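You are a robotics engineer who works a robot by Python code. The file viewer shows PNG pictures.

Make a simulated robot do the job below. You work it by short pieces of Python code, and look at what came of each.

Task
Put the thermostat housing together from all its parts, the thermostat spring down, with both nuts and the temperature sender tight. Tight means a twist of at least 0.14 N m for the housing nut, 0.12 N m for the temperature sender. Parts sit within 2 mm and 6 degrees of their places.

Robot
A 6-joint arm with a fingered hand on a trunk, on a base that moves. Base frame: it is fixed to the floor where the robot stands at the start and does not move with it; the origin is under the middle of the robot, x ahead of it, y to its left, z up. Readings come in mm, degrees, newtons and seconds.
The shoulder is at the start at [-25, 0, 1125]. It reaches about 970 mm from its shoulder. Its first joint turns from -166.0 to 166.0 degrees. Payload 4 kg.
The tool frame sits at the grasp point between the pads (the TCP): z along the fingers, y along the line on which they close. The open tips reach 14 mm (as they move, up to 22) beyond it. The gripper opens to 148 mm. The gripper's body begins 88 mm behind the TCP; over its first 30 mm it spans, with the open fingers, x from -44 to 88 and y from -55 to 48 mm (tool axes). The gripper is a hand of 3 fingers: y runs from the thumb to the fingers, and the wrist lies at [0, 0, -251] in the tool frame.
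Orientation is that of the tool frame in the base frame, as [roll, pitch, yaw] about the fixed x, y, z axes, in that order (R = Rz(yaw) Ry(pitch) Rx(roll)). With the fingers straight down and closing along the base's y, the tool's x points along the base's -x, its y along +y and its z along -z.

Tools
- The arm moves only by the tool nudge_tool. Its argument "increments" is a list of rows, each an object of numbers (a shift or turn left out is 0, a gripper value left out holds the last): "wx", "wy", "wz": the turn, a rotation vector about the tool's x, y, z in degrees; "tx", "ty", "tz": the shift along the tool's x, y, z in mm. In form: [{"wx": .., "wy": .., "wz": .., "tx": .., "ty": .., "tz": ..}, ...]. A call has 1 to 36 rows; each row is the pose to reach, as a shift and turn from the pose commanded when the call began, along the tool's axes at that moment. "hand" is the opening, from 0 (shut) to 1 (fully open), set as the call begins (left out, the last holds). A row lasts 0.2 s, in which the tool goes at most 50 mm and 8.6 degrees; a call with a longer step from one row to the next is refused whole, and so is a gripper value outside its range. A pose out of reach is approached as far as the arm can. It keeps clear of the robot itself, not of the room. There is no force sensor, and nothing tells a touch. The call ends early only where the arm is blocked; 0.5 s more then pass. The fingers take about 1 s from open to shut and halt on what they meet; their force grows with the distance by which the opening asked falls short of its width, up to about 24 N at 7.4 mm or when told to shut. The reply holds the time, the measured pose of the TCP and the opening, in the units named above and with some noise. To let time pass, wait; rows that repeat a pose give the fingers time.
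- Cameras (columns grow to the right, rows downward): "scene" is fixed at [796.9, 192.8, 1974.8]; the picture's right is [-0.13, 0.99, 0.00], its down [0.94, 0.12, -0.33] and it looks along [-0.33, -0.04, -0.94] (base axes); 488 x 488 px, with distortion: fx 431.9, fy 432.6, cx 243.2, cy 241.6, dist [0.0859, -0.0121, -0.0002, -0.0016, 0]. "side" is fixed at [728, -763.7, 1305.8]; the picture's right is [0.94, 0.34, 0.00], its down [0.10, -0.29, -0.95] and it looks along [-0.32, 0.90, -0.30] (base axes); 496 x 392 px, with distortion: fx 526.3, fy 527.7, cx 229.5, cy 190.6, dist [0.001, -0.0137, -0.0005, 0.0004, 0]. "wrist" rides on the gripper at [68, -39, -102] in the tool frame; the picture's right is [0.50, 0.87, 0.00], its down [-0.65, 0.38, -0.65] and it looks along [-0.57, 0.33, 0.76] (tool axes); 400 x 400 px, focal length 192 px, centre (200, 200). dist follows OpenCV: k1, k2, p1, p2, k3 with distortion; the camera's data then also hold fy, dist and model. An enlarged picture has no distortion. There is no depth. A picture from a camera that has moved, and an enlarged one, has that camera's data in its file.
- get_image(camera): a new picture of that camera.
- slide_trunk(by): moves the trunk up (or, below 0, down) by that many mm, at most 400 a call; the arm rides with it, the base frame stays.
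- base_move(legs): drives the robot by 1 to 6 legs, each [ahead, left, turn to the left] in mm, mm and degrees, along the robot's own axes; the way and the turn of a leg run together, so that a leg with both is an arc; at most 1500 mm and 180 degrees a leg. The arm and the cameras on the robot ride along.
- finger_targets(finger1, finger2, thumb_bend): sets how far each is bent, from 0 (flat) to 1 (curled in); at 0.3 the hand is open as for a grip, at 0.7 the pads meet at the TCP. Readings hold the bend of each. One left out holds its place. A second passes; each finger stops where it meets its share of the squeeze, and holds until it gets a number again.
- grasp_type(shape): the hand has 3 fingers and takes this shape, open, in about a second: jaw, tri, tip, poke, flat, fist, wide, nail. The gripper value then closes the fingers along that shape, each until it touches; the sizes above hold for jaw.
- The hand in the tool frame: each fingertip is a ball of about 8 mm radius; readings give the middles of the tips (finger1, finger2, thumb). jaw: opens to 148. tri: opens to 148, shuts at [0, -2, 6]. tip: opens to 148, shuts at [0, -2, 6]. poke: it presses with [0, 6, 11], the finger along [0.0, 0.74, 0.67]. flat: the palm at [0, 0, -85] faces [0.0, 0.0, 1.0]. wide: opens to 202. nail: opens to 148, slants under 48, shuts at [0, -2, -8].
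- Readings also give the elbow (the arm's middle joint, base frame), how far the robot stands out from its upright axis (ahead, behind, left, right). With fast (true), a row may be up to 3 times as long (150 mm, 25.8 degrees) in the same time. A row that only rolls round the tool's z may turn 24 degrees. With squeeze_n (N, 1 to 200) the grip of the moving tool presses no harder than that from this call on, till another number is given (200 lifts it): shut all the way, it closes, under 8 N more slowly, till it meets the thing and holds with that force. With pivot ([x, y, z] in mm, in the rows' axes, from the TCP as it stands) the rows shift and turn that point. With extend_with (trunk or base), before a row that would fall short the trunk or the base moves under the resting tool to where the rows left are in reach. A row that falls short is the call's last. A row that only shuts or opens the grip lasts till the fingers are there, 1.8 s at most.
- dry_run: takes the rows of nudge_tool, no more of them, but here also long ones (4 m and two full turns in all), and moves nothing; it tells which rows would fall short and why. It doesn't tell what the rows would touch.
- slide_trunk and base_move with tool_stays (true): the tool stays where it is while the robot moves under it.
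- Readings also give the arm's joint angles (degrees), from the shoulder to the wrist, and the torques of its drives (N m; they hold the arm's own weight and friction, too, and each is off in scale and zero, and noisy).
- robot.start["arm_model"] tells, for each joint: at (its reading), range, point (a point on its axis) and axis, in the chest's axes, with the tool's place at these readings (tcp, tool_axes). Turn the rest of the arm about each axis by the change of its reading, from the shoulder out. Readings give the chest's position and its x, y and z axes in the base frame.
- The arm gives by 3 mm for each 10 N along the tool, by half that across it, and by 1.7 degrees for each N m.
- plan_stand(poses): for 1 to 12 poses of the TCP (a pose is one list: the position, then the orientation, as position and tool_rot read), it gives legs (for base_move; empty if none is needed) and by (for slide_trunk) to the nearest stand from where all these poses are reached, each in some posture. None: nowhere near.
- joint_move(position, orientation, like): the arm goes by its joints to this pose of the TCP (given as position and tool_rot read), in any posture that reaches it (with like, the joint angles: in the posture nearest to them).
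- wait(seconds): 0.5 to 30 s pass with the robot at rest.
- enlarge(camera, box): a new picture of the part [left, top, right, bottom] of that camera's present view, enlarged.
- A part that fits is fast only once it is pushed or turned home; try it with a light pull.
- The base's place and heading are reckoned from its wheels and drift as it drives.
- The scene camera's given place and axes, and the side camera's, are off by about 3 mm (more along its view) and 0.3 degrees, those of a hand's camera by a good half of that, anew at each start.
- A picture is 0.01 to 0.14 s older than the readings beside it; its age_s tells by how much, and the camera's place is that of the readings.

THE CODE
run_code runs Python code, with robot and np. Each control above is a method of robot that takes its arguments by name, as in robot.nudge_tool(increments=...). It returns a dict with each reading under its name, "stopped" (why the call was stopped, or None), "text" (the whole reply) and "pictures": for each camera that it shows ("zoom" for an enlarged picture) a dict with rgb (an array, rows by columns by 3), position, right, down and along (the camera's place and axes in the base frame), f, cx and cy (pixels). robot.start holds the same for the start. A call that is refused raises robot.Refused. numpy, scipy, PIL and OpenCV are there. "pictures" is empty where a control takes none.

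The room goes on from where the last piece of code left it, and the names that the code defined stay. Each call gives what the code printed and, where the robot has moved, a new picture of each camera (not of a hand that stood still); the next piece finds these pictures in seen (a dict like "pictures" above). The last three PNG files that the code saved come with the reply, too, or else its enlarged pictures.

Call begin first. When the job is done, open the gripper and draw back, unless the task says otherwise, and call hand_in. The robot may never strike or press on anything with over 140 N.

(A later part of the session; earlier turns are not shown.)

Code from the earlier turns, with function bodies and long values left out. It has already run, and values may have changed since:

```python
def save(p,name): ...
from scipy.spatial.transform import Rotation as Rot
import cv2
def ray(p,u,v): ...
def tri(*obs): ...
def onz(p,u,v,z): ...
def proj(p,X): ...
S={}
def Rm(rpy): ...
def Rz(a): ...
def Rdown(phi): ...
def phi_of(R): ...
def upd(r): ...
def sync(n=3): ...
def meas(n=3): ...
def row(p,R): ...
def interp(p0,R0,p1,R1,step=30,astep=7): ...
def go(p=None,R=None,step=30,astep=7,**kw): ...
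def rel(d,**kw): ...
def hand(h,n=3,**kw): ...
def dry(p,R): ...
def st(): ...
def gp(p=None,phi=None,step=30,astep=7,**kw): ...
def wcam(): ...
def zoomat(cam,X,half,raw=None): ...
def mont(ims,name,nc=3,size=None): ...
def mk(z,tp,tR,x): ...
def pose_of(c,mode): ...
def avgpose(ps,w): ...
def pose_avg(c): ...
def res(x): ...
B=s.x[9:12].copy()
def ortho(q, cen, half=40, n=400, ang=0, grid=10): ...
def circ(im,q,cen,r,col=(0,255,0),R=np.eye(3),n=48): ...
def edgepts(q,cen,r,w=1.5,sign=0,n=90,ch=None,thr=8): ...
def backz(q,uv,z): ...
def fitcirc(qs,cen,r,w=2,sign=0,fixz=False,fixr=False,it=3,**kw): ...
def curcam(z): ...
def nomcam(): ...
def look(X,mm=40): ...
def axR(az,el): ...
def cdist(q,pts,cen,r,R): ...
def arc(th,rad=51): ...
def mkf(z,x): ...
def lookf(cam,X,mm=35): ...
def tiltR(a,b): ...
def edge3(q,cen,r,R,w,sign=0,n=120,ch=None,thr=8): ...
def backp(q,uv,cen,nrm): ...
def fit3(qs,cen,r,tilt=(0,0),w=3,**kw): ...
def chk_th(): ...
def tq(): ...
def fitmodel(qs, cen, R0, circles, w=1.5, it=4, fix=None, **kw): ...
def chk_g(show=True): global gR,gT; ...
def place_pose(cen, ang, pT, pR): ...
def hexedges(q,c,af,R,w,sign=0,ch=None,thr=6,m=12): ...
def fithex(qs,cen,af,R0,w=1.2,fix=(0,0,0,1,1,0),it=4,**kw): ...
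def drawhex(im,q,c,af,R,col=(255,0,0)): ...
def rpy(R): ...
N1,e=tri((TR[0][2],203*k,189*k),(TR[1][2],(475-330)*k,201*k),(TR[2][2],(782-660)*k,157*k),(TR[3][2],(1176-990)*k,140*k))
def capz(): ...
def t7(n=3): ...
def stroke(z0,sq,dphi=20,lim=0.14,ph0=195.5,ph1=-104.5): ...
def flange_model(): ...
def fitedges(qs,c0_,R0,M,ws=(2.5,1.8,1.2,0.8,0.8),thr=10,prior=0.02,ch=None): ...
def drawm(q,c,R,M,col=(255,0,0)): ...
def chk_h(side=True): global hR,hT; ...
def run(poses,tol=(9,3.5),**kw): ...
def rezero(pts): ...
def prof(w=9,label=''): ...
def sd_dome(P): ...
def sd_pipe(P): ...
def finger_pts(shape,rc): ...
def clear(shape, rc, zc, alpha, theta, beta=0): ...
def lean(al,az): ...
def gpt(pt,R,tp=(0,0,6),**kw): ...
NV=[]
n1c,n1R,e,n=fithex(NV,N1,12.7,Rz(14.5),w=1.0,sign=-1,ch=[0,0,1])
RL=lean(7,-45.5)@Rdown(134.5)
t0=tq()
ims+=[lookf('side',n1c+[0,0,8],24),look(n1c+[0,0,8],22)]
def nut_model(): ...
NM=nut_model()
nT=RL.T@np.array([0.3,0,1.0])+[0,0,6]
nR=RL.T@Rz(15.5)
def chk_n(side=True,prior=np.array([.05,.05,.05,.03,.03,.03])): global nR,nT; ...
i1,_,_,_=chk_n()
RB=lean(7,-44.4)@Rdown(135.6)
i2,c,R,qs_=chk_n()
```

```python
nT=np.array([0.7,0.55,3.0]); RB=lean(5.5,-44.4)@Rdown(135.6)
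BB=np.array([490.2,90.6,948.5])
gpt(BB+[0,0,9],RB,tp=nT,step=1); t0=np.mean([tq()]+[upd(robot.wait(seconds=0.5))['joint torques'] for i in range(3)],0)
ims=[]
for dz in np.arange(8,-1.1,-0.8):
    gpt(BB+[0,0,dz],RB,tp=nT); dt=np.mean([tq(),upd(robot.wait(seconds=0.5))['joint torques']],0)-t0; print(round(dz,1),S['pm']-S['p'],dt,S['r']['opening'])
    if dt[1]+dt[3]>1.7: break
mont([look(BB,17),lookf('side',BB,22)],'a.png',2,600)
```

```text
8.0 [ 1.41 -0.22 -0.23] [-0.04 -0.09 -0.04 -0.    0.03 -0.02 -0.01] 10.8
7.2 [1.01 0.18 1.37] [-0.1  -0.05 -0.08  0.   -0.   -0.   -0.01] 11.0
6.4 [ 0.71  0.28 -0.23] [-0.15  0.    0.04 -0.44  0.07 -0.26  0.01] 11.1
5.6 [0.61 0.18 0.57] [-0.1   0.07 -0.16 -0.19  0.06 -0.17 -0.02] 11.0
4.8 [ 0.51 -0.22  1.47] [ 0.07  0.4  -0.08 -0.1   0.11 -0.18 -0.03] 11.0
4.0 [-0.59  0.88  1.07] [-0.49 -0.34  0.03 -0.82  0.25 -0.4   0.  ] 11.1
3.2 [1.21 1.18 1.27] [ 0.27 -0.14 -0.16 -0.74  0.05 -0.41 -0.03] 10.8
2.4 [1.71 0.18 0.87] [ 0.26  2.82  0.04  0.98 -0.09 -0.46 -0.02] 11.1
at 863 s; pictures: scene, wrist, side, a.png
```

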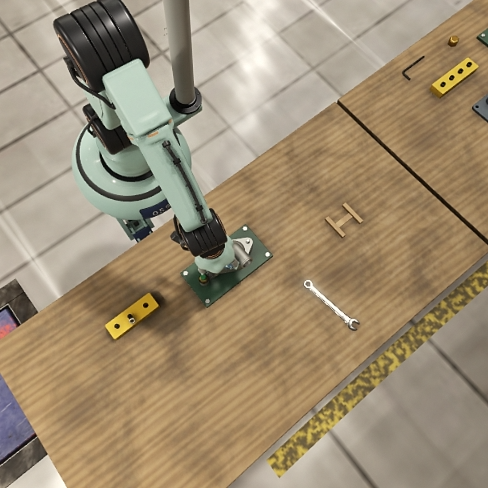

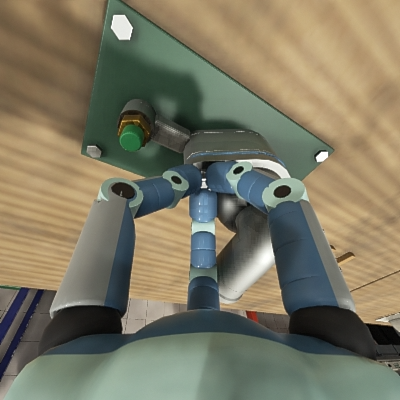

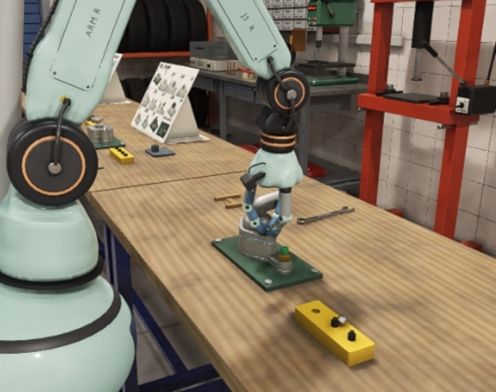

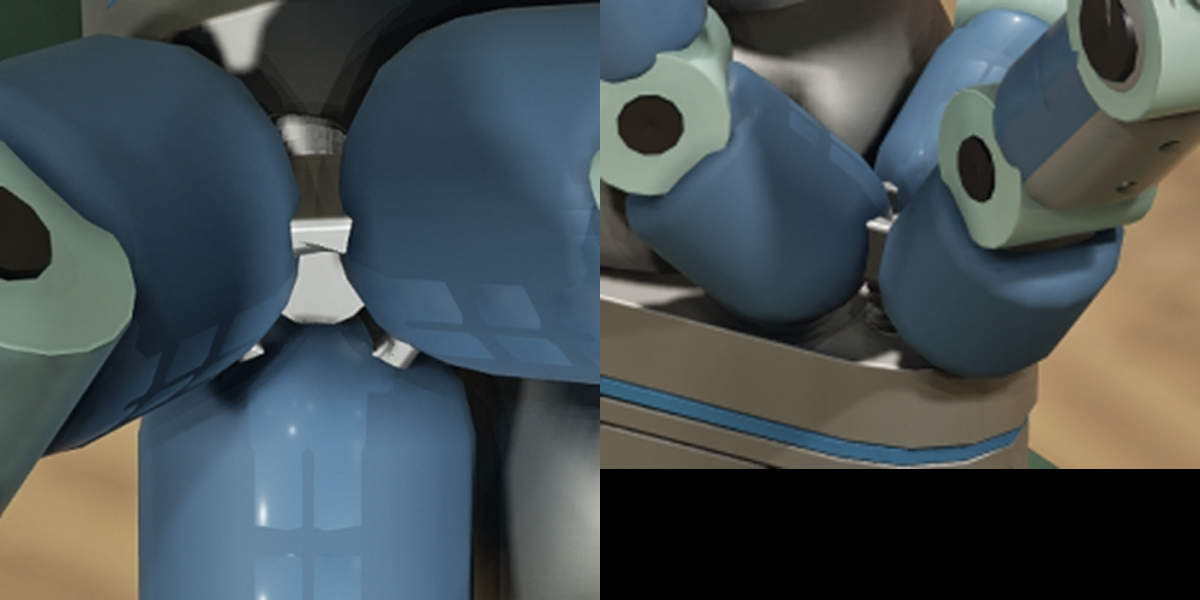

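```python
print(S['r']['fingertips'])
hand(0.14,n=5); st()
a=look(BB,17); b=lookf('side',BB,22)
rel([0,0,12],step=3); rel(np.array([7,-7,25]),step=6); hand(1.0,n=5); go([BB[0]+10,BB[1]-10,1020],Rdown(135.6)); S['phi']=135.6
c=look(BB,15); d=lookf('side',BB-[0,0,3],22)
mont([a,b,c,d],'a.png',2,560)
```

```text
[[8.9, 5.9, 5.3], [-8.2, 5.5, 3.3], [0.0, -9.5, 3.6]]
pos [493.   90.8 954.7] err [1.71 0.28 0.87] rerr [-0.22  0.35 -0.2 ] phi 135.4 open 21.2 tips [[16.0, 8.4, 6.0], [-15.8, 9.0, 5.7], [-0.6, -17.5, 5.5]] q [3.4, 9.3, 0.0, 129.7, 10.7, 34.6, -103.2]
at 870 s; pictures: scene, wrist, side, a.png
```

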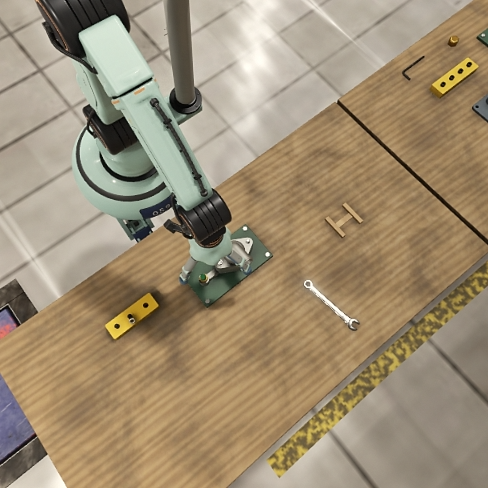

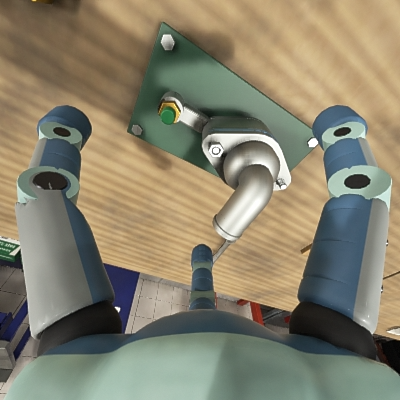

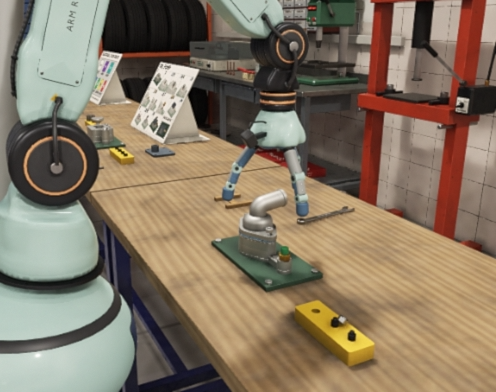

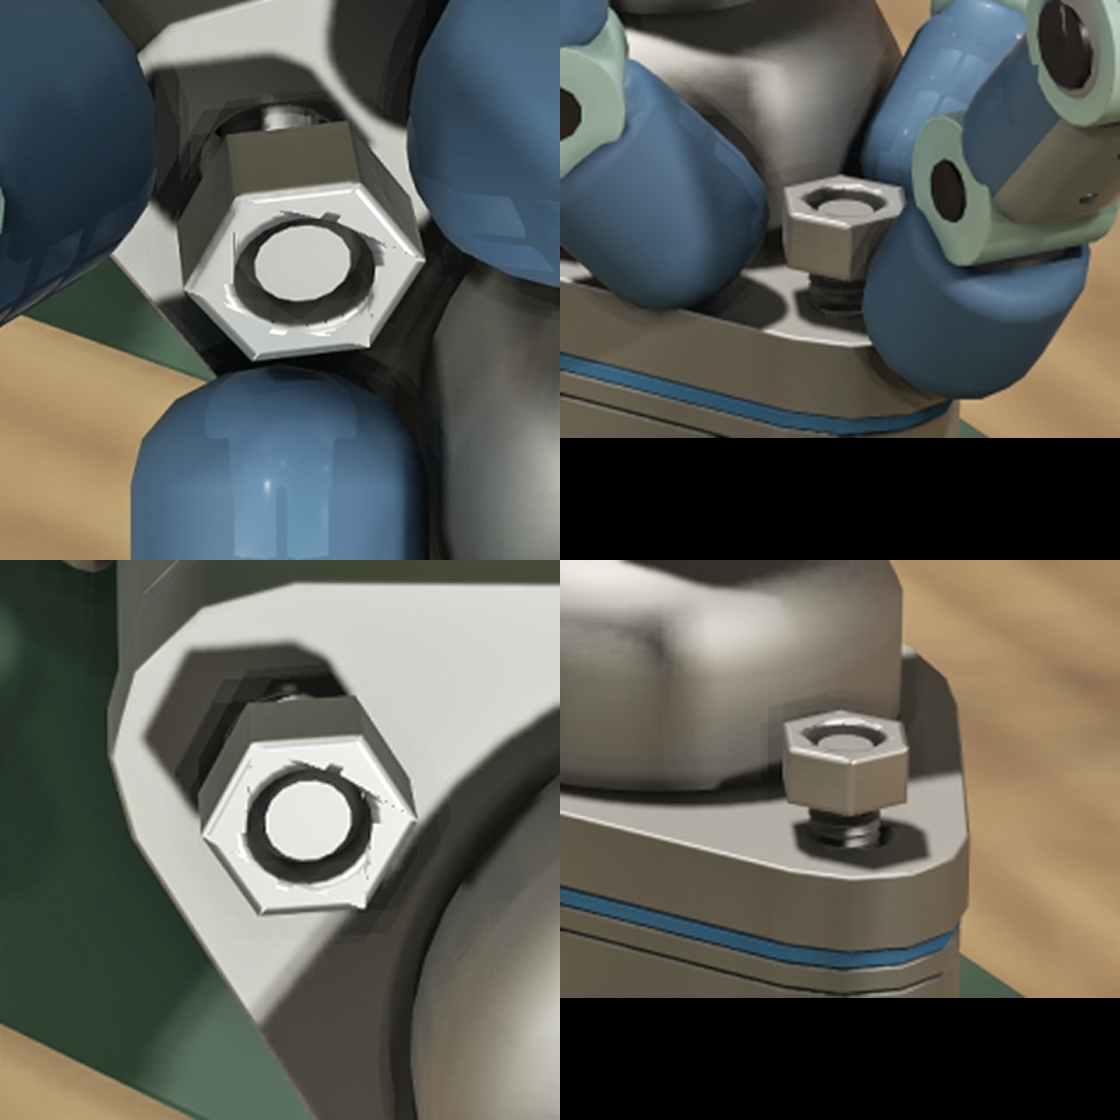

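```python
def poke_clear(al,psi,rad=13,zc=9,yaw=0):
    out=[]; T=Rz(yaw)@Rot.from_rotvec(np.radians(al)*np.array([0,1,0.])).as_matrix(); o=np.array([45+rad*np.cos(np.radians(psi)),rad*np.sin(np.radians(psi)),zc])
    for az,L in ((0,[(0,6),(14.3,-5.5),(30,-36),(35,-88)]),(120,[(18.5,-32),(38,-26.5),(64,-48),(35,-88)]),(240,[(18.5,-32),(38,-26.5),(64,-48),(35,-88)])):
        L=np.array(L,float); pts=np.concatenate([L[i]+(L[i+1]-L[i])*np.linspace(0,1,8)[:,None] for i in range(3)])
        P=np.stack([pts[:,0]*np.cos(np.radians(az)),pts[:,0]*np.sin(np.radians(az)),6-pts[:,1]],1)@T.T+o
        out+=[(sd_dome(P)-10).min(),(sd_pipe(P)-10).min()]
    return min(out)
for al in (0,10,15,20): print(al,[round(poke_clear(al,ps),1) for ps in (-90,-75,-50,0,50,75,90)])
upd(robot.grasp_type(shape='poke')); meas(2); st()
outB=-44.4; RP=lean(18,outB)@Rdown(outB+180)
def orb(c,psi,rad,z): return np.array([c[0]+rad*np.cos(np.radians(psi)),c[1]+rad*np.sin(np.radians(psi)),z])
gpt(orb(BB,outB,22,975),RP,step=10); gpt(orb(BB,outB,20,952),RP,step=5); t0=tq()
for z in (950,948.5,947.5): gpt(orb(BB,outB,20,z),RP); print(z,tq()-t0)
mont([look(BB,24),lookf('side',BB,30)],'a.png',2,600); st()
```

```text
0 [np.float64(-7.4), np.float64(-4.7), np.float64(-1.0), np.float64(2.5), np.float64(-0.1), np.float64(-4.0), np.float64(-7.0)]
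10 [np.float64(2.4), np.float64(5.4), np.float64(9.7), np.float64(13.3), np.float64(9.3), np.float64(4.8), np.float64(1.7)]
15 [np.float64(6.9), np.float64(10.1), np.float64(14.6), np.float64(18.4), np.float64(13.9), np.float64(9.3), np.float64(6.0)]
20 [np.float64(8.3), np.float64(11.5), np.float64(15.8), np.float64(19.5), np.float64(15.8), np.float64(11.5), np.float64(8.3)]
pos [ 501.9   81.2 1019.8] err [ 1.7  0.6 -0.2] rerr [-0.21 -0.07 -0.3 ] phi 135.3 open 0.0 tips [[16.0, 9.7, -32.2], [-16.8, 10.0, -33.4], [0.0, 1.0, 6.7]] q [1.6, 1.2, 0.0, 126.4, 0.1, 44.9, -92.6]
950 [ 0.02  0.42  0.03  0.15  0.   -0.02  0.03]
948.5 [ 0.33  0.86 -0.05  0.14  0.   -0.03 -0.02]
947.5 [ 0.48  0.09 -0.04 -0.2  -0.11  0.14  0.06]
pos [505.9  75.7 952.7] err [ 0.09  0.39 -0.51] rerr [-0.28  0.14  0.2 ] phi 135.7 open 0.0 tips [[16.0, 9.7, -32.2], [-16.8, 10.0, -33.4], [0.0, 1.0, 6.7]] q [14.9, 12.3, 0.0, 128.3, 29.6, 41.5, -130.1]
at 877 s; pictures: scene, wrist, side, a.png
```

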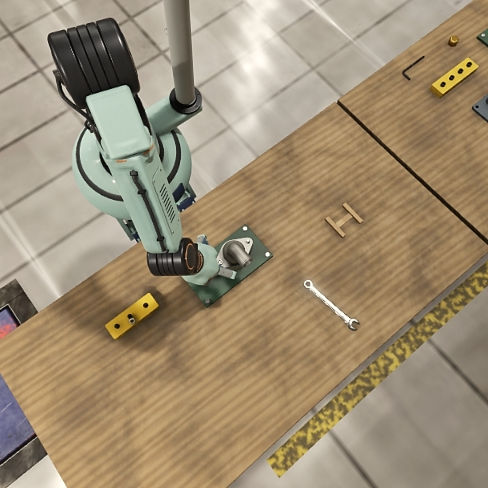

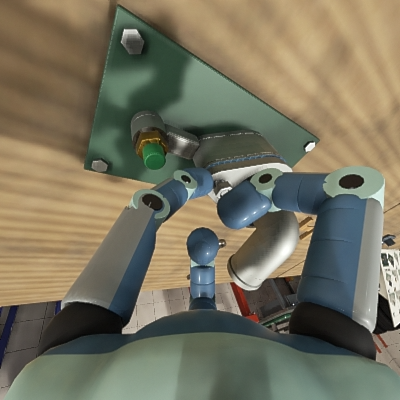

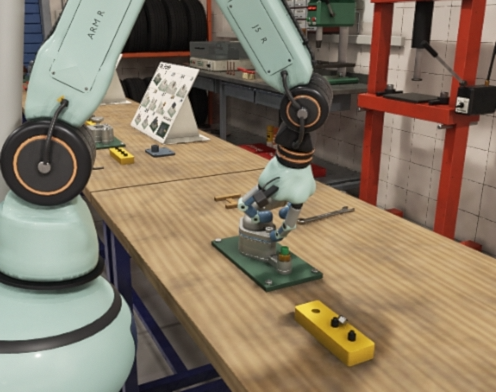

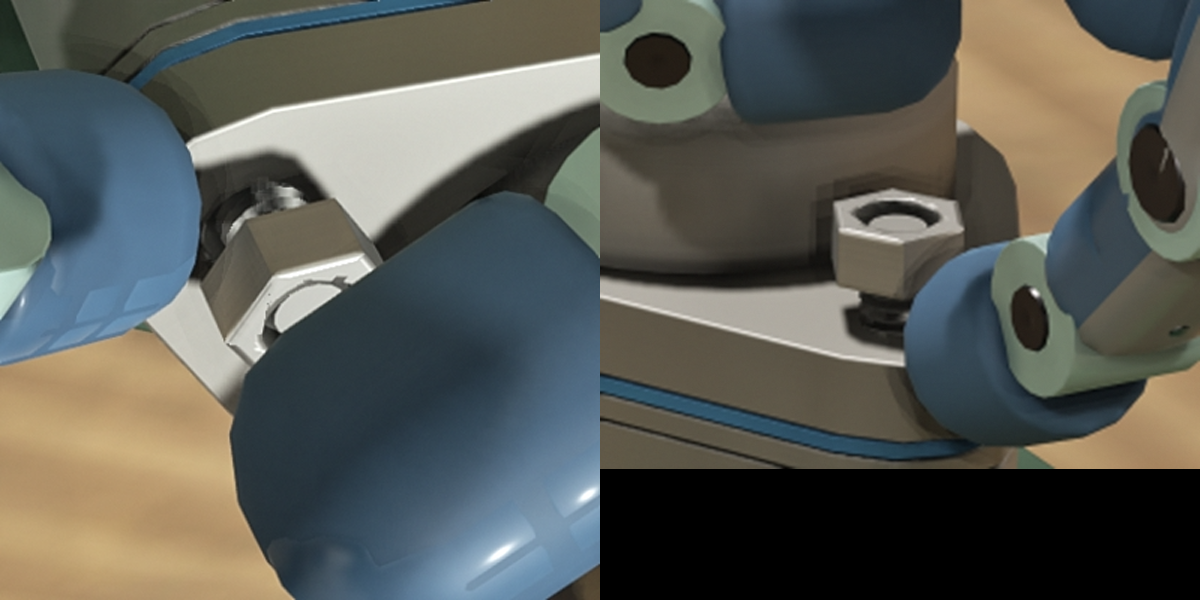

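```python
TP=(0,0.4,6.3)
def arcp(c,a0,a1,rad,z,R,step=10):
    n=max(1,int(np.ceil(abs(a1-a0)/step))); return [(orb(c,a0+(a1-a0)*k/n,rad,z)-R@np.array(TP),R) for k in range(1,n+1)]
run(arcp(BB,outB,outB+70,19,949.5,RP,15)); t0=tq()
gpt(orb(BB,outB+70,13.2,949.5),RP,tp=TP,step=1.5); print(tq()-t0)
ims=[look(BB,16)]; sds=[lookf('side',BB,20)]
for k_ in range(4):
    run(arcp(BB,outB+70-35*k_,outB+35-35*k_,13.2,949.5,RP,7)); print(tq()-t0,S['r']['fingertips'][2]); ims.append(look(BB,16)); sds.append(lookf('side',BB,20))
gpt(orb(BB,outB-70,19,949.5),RP,tp=TP,step=2); run(arcp(BB,outB-70,outB+70,19,949.5,RP,20)); ims.append(look(BB,16)); sds.append(lookf('side',BB,20))
mont(ims,'a.png',3); mont(sds,'b.png',3,400)
```

```text
[-0.07 -0.11 -0.09 -0.36 -0.07 -0.2   0.09]
[ 0.15  0.08 -0.18 -0.02 -0.11  0.    0.1 ] [0.4, -0.2, 6.7]
[ 0.23  0.43 -0.23 -0.32  0.01 -0.22  0.03] [0.4, -0.2, 6.7]
[-0.05  0.42 -0.1  -0.24 -0.07 -0.18  0.05] [0.4, -0.2, 6.7]
[-0.45  0.75  0.03 -0.31  0.22 -0.28  0.09] [-0.4, -1.5, 6.3]
at 888 s; pictures: scene, wrist, side, a.png, b.png
```

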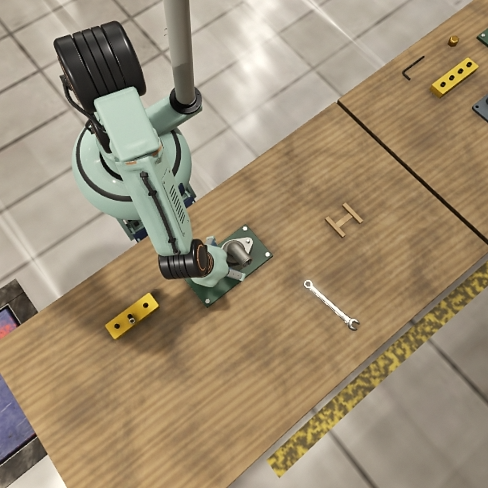

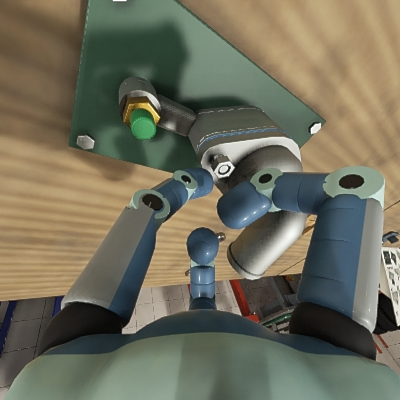

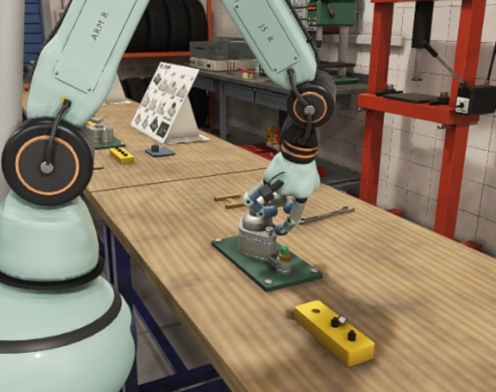

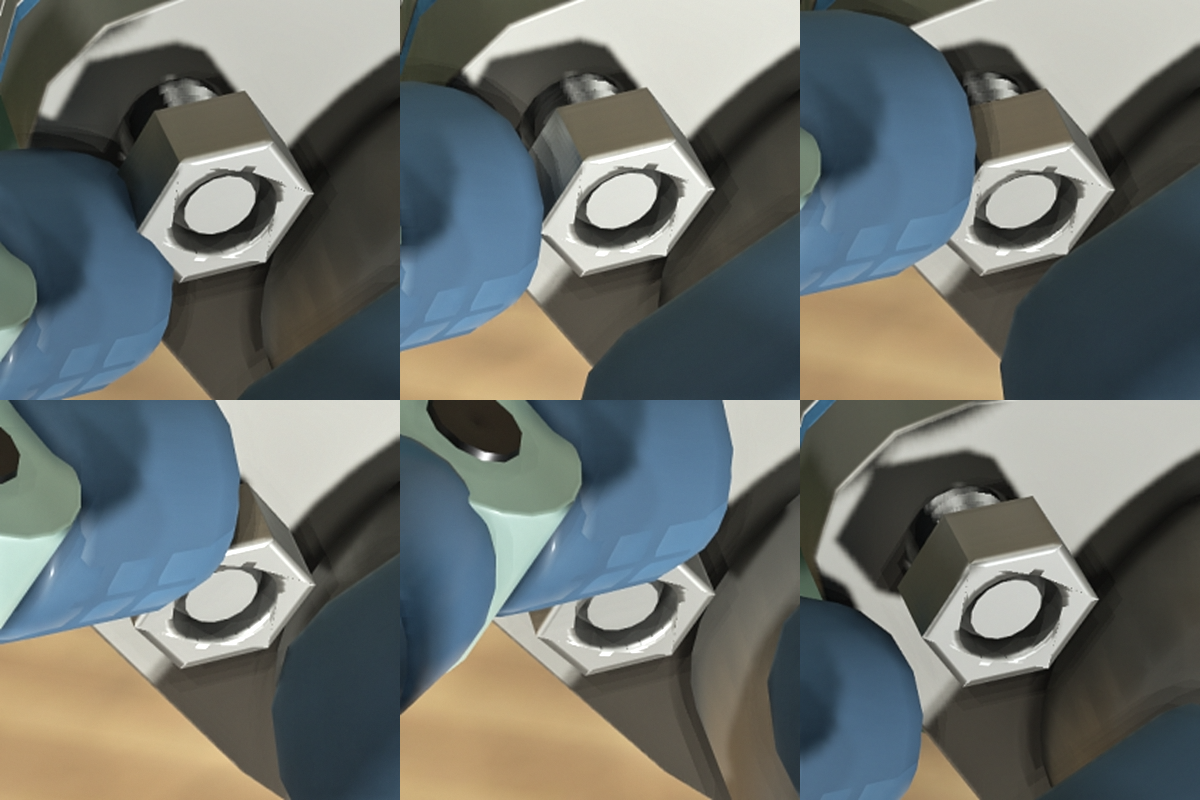

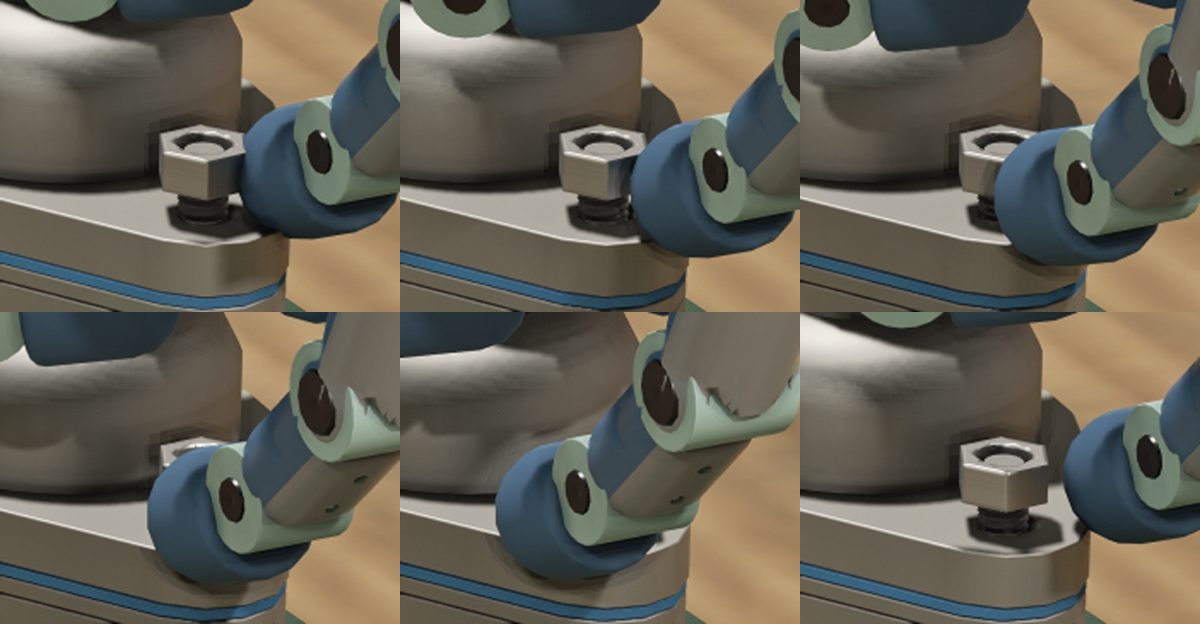

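```python
def nutang(c,z):
    q=look(np.r_[c[:2],z],14); im=ortho(q,np.r_[c[:2],z],10,240,0,0); return q,im
def pokepass(c,out,R,rad,z,span=70,pics=False):
    t0=tq(); ims=[]
    gpt(orb(c,out+span,rad,z),R,tp=TP,step=2)
    for k_ in range(4):
        run(arcp(c,out+span-span/2*k_,out+span-span/2*(k_+1),rad,z,R,7))
        if pics: print(tq()-t0,S['r']['fingertips'][2]); ims.append(look(c,16))
    gpt(orb(c,out-span,19,z),R,tp=TP,step=3); run(arcp(c,out-span,out+span,19,z,R,20))
    return ims
i0=look(BB,16); ims=pokepass(BB,outB,RP,10,949,pics=True)
mont([i0]+ims+[look(BB,16)],'a.png',3); mont([lookf('side',BB,20)],'b.png',1)
```

```text
[-0.52  0.97 -0.13  2.57 -0.32  1.13  0.  ] [-0.6, -0.3, 6.1]
[-0.97  0.63 -0.16  1.37 -0.08  0.69  0.08] [-0.6, -0.3, 6.1]
[-1.    1.    0.06  0.66  0.19  0.59  0.05] [-0.6, 0.5, 7.0]
[-0.65  0.76  0.01 -0.68  0.25 -0.09  0.04] [0.5, 1.4, 6.2]
at 897 s; pictures: scene, wrist, side, a.png, b.png
```

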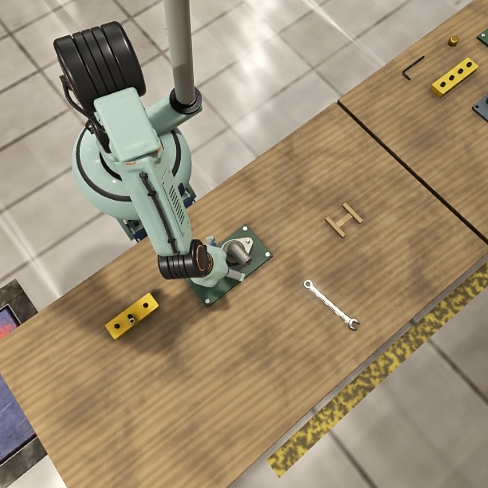

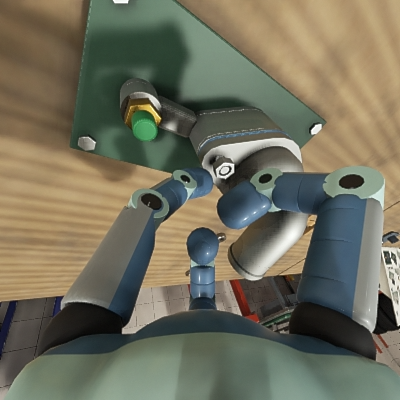

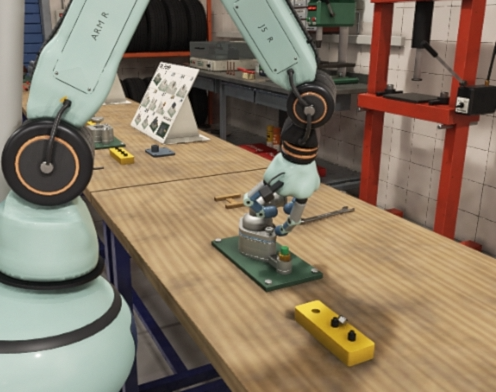

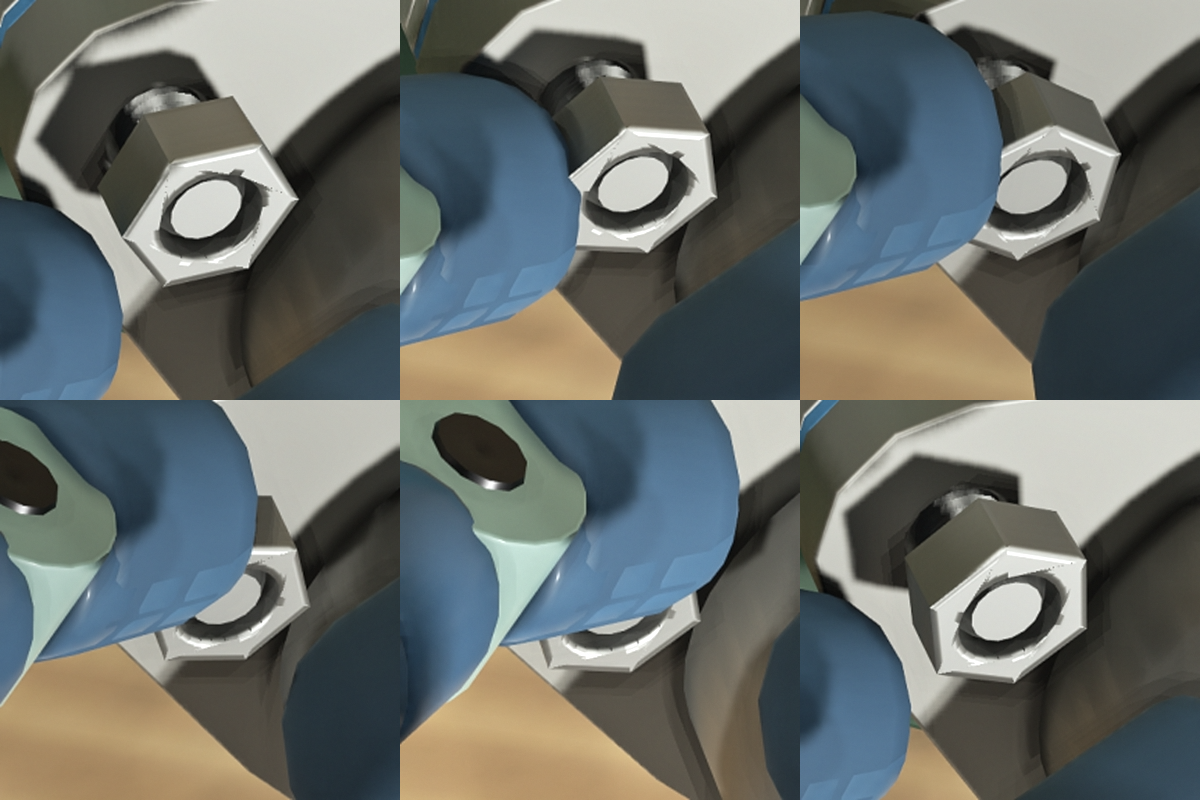

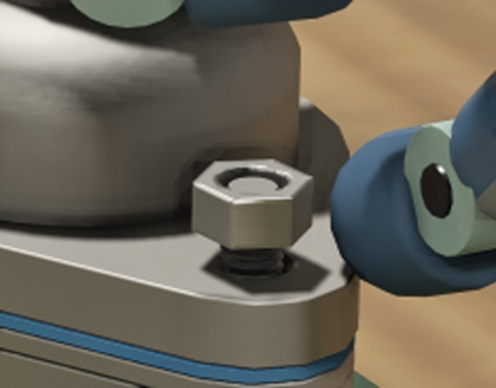

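```python
cB=BB+0.6*Rz(65)[:,0]
ws=[];ss=[]
for i in range(3):
    pokepass(cB,outB,RP,9.8,948.5); ws.append(look(BB,16)); ss.append(lookf('side',BB-[0,0,3],16))
mont(ws+ss,'a.png',3,450)
```

```text
at 927 s; pictures: scene, wrist, side, a.png
```

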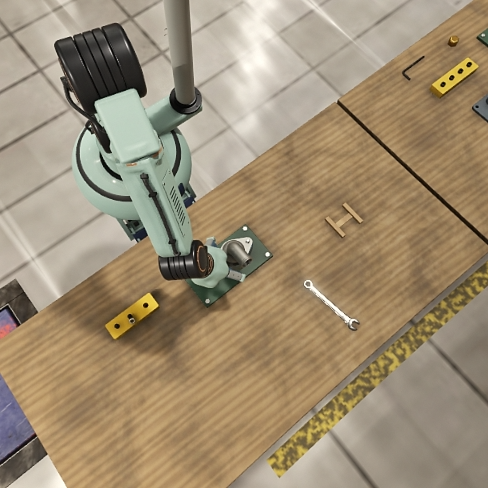

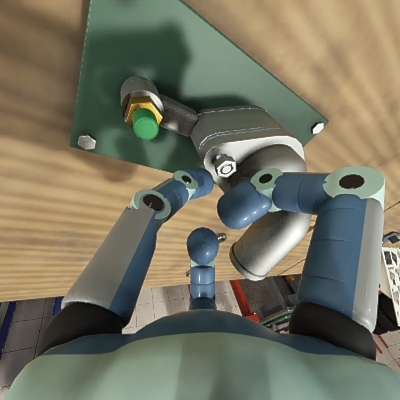

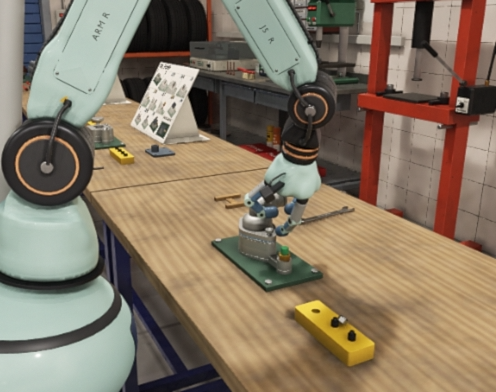

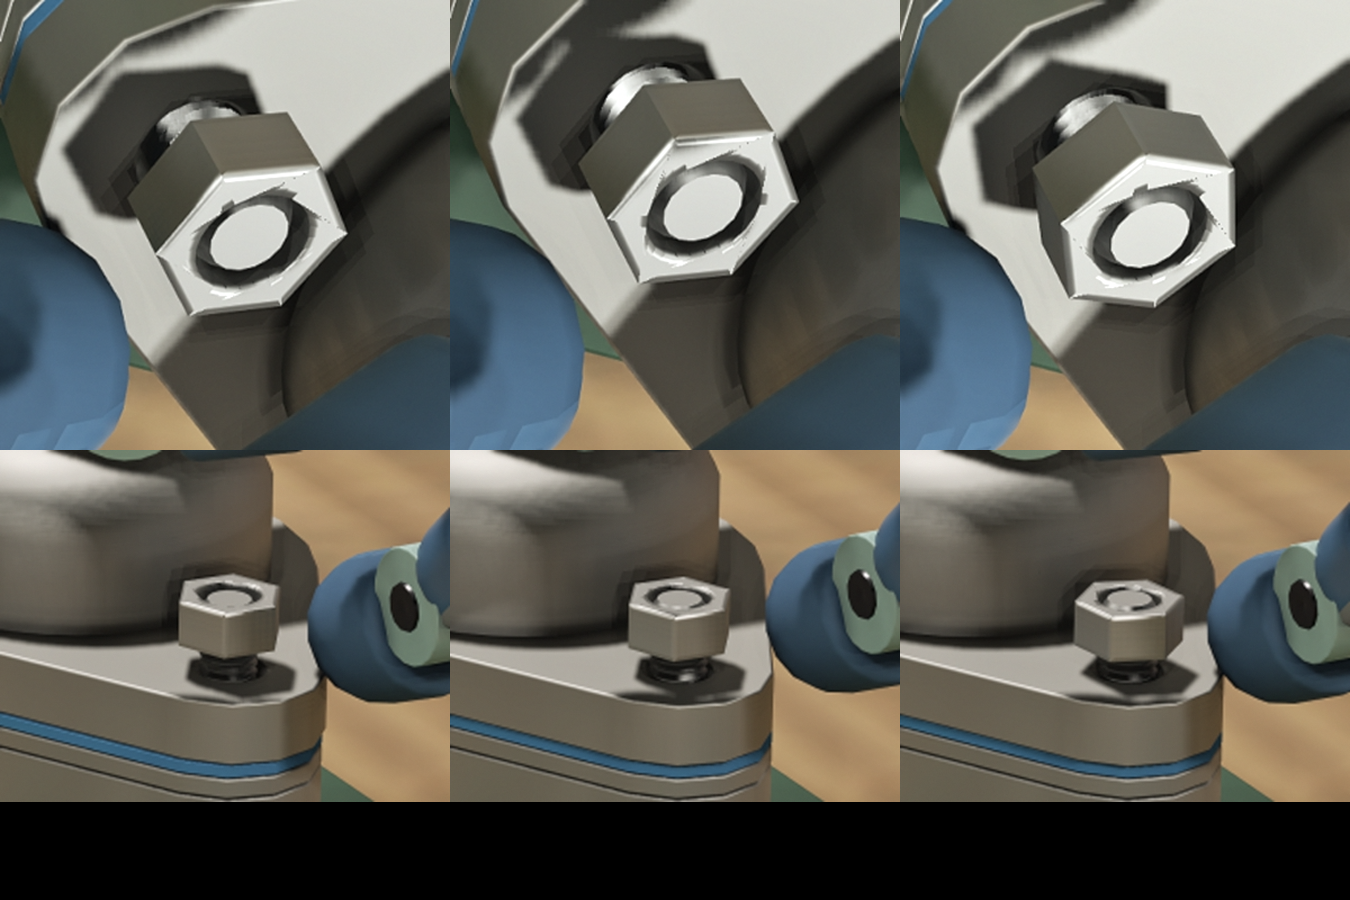

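```python
def hexang(c,z):
    q=look(np.r_[c[:2],z],15); best=None
    im=ortho(q,np.r_[c[:2],z],10,200,0,0).astype(np.float32); g=cv2.GaussianBlur(im[...,0],(0,0),1.0)
    gx=cv2.Sobel(g,cv2.CV_32F,1,0); gy=-cv2.Sobel(g,cv2.CV_32F,0,1)
    yy,xx=np.mgrid[:200,:200]; X=(xx-99.5)/10; Y=-(yy-99.5)/10; r=np.hypot(X,Y); m=np.hypot(gx,gy)
    rad=(gx*X+gy*Y)/(m*r+1e-6); blue=cv2.dilate((im[...,2]>im[...,0]+12).astype(np.uint8),np.ones((7,7)))
    w=np.minimum(m,200)**2*(r>5.3)*(r<8.2)*(np.abs(rad)>0.8)*(blue==0)
    s_=(w*np.exp(6j*np.arctan2(gy,gx))).sum()
    return float(np.degrees(np.angle(s_))/6%60),float(abs(s_)/(w.sum()+1e-6)),q
def gapB():
    q=lookf('side',BB-[0,0,3],16); g=cv2.GaussianBlur(q['rgb'].astype(np.float32).mean(2),(0,0),1)
    u=int(proj(q,BB-[0,0,6])[0])+3; dh=(q['position']-BB)*[1,1,0]; dh/=np.linalg.norm(dh)
    zs=np.arange(936.5,946,0.05); v=proj(q,np.r_[BB[:2],0]+dh*7+zs[:,None]*[0,0,1])[:,1]-7
    pr=np.interp(v,np.arange(g.shape[0]),g[:,u-12:u+13].mean(1)); d=pr[8:]-pr[:-8]
    return float(zs[4+np.argmax(d)]),q
print(gapB()[0],hexang(BB,948.5)[:2])
t0=tq(); gpt(orb(cB,outB+80,8.3,948.5),RP,tp=TP,step=2); print('in',hexang(BB,948.5)[:2],tq()-t0)
for k_ in range(16):
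    run(arcp(cB,outB+80-10*k_,outB+70-10*k_,8.3,948.5,RP,5)); a_,cf,q=hexang(BB,948.5); print(70-10*k_,round(a_,1),round(cf,2),tq()-t0,S['r']['fingertips'][2],S['pm']-S['p'])
gpt(orb(cB,outB-80,19,948.5),RP,tp=TP,step=3); run(arcp(cB,outB-80,outB+80,19,948.5,RP,20))
z,q=gapB(); print(z,hexang(BB,948.5)[:2]); mont([q,look(BB,16)],'a.png',2)
```

```text
942.5499999999945 (57.37100601196289, 0.7070382237434387)
in (34.60511016845703, 0.5139695405960083) [-0.82  2.55  0.18  3.25 -0.7   1.55 -0.02]
70 31.8 0.54 [ 0.27  2.25  0.05  2.3  -0.56  1.08  0.04] [0.2, 0.6, 5.7] [2.2  0.8  1.83]
60 24.6 0.64 [-0.25  2.07 -0.02  2.9  -0.5   1.29  0.02] [0.2, 0.6, 5.7] [1.39 1.75 1.33]
50 8.3 0.7 [-1.41  3.15  0.02  3.1  -0.34  1.82  0.1 ] [0.2, -0.5, 7.1] [1.42 1.07 1.63]
40 5.9 0.75 [-0.05  1.51 -0.08  0.28 -0.11  0.41  0.03] [-0.3, 0.3, 5.5] [1.21 1.62 1.33]
30 59.5 0.7 [-0.23  1.79  0.25  0.22 -0.14  0.5   0.05] [-0.3, 0.3, 5.5] [1.44 0.75 0.53]
20 42.4 0.57 [-2.09  2.34  0.14  2.03  0.2   1.34  0.03] [-0.3, 0.3, 5.5] [ 1.53 -0.79  0.63]
10 27.8 0.76 [-2.57  2.78  0.08  1.66  0.5   1.02  0.09] [0.0, -0.6, 5.5] [ 2.54 -0.23  0.93]
0 19.8 0.8 [-3.57  3.65  0.21  1.53  0.82  1.05  0.07] [-0.4, -0.7, 6.9] [ 2.25 -0.81  1.93]
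-10 9.0 0.75 [-3.62  2.6  -0.02  0.01  1.25  0.54  0.08] [0.0, -1.0, 5.7] [-0.85 -1.47  0.53]
-20 1.7 0.7 [-3.04  2.5   0.03 -0.51  1.32  0.14  0.05] [0.0, -1.0, 5.7] [1.   0.07 1.03]
-30 57.8 0.74 [-2.98  2.93  0.19 -0.75  1.1  -0.1   0.05] [0.0, -1.0, 5.7] [ 1.25 -1.02  0.63]
-40 43.3 0.56 [-3.19  1.47  0.1  -2.47  1.52 -0.78  0.1 ] [0.0, -1.0, 5.7] [-1.03 -0.96  0.83]
-50 34.2 0.31 [-2.96  1.07  0.12 -3.37  1.73 -1.26  0.03] [0.0, -1.0, 5.7] [-1.98 -1.54  1.33]
-60 24.5 0.8 [-1.83  1.27  0.13 -2.39  0.44 -0.46  0.01] [0.0, -1.0, 5.7] [-0.85 -1.38  2.03]
-70 17.2 0.9 [-1.31  2.15  0.03 -1.57  0.36 -0.36  0.  ] [0.0, -1.0, 5.7] [-0.49 -0.46  1.23]
-80 13.8 0.93 [-0.75  1.73  0.28 -1.52  0.29 -0.54 -0.04] [0.1, -0.2, 5.5] [-0.73  0.43  2.53]
941.8999999999951 (56.00410079956055, 0.7241317629814148)
at 946 s; pictures: scene, wrist, side, a.png
```

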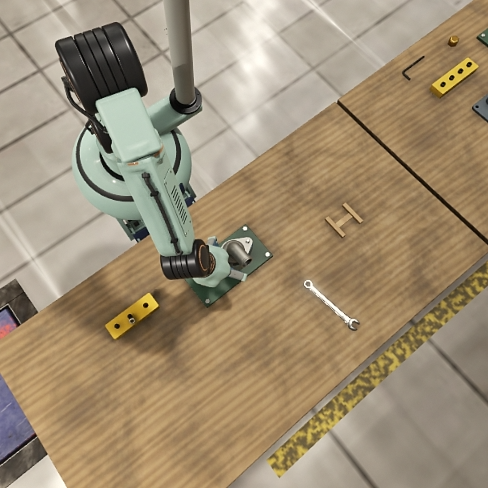

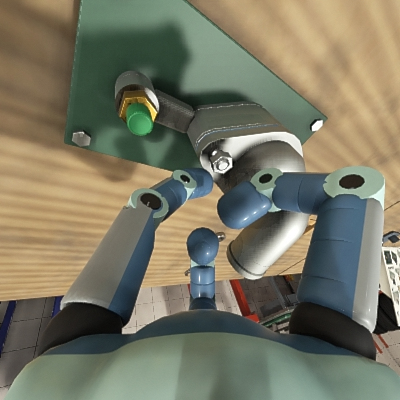

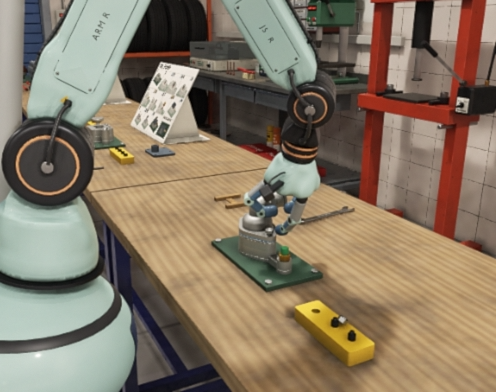

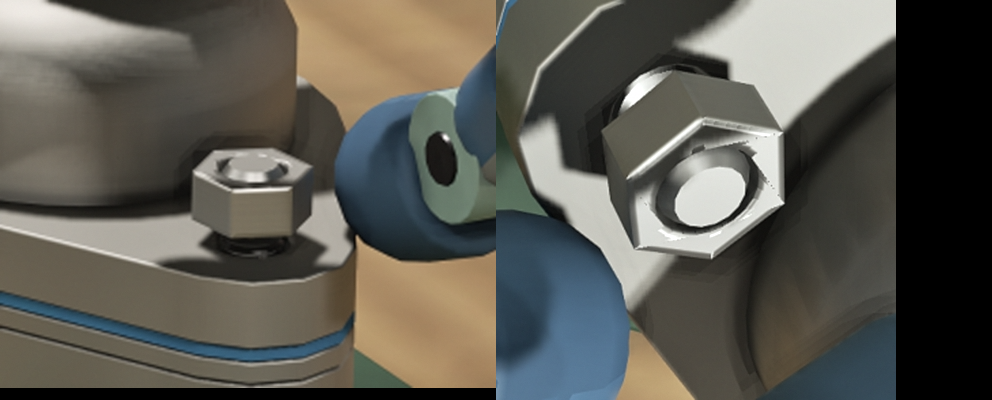

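```python
ss=[];zprev=941.9
for i in range(8):
    pokepass(cB,outB,RP,8.3,max(947.2,948-0.3*i),span=80)
    z,q=gapB(); a_,cf,_=hexang(BB,z+6); print(i,round(z,2),round(a_,1),round(cf,2)); ss.append(q)
    if zprev-z<0.15: break
    zprev=z
mont(ss+[look(BB,16)],'a.png',4,360)
```

```text
0 941.35 53.8 0.66
1 940.7 0.5 0.69
2 945.75 45.0 0.35
at 980 s; pictures: scene, wrist, side, a.png
```

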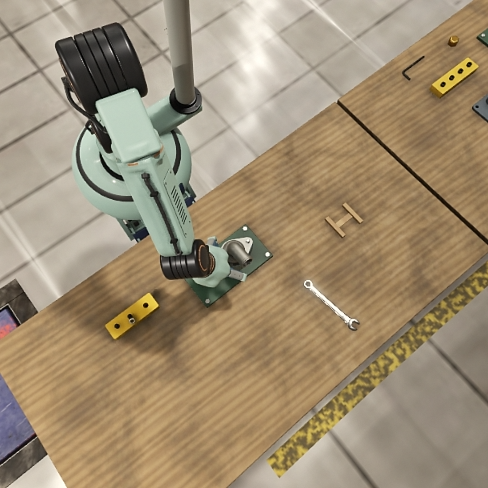

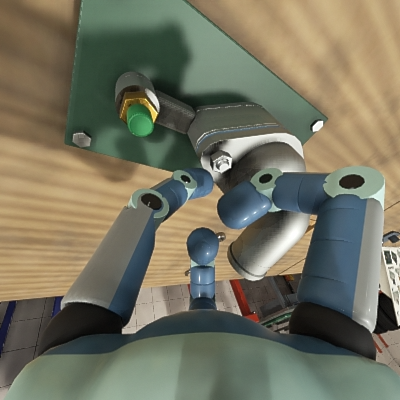

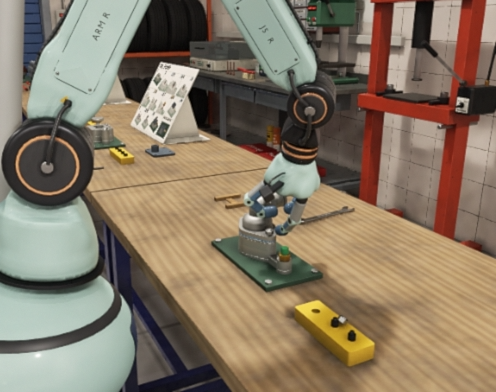

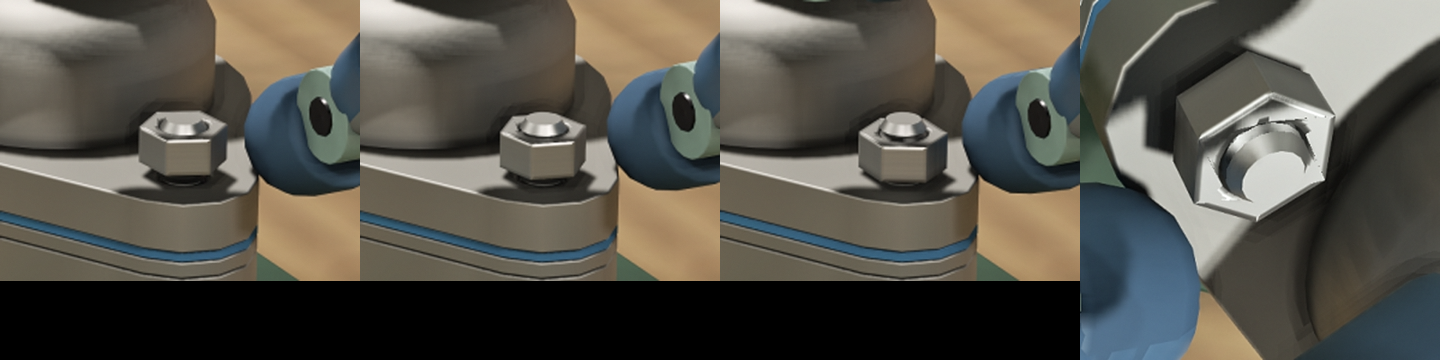

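```python
def gapB(hi=942.0):
    q=lookf('side',BB-[0,0,3],16); g=cv2.GaussianBlur(q['rgb'].astype(np.float32).mean(2),(0,0),1)
    u=int(proj(q,BB-[0,0,6])[0])+3; dh=(q['position']-BB)*[1,1,0]; dh/=np.linalg.norm(dh)
    zs=np.arange(936.5,hi,0.05); v=proj(q,np.r_[BB[:2],0]+dh*7+zs[:,None]*[0,0,1])[:,1]-7
    pr=np.interp(v,np.arange(g.shape[0]),g[:,u-12:u+13].mean(1)); d=pr[8:]-pr[:-8]
    return float(zs[4+np.argmax(d)]),q
zprev=gapB()[0]; print(zprev); ss=[];ws=[]
for i in range(4):
    pokepass(cB,outB,RP,8.3,947.0,span=80)
    z,q=gapB(); a_,cf,w=hexang(BB,max(z+6,944.3)); print(i,round(z,2),round(a_,1),round(cf,2)); ss.append(q); ws.append(w)
mont(ss+ws,'a.png',4,380)
```

```text
940.3999999999965
0 939.9 2.5 0.65
1 939.35 5.6 0.66
2 939.25 33.8 0.5
3 939.1 23.2 0.65
at 1023 s; pictures: scene, wrist, side, a.png
```

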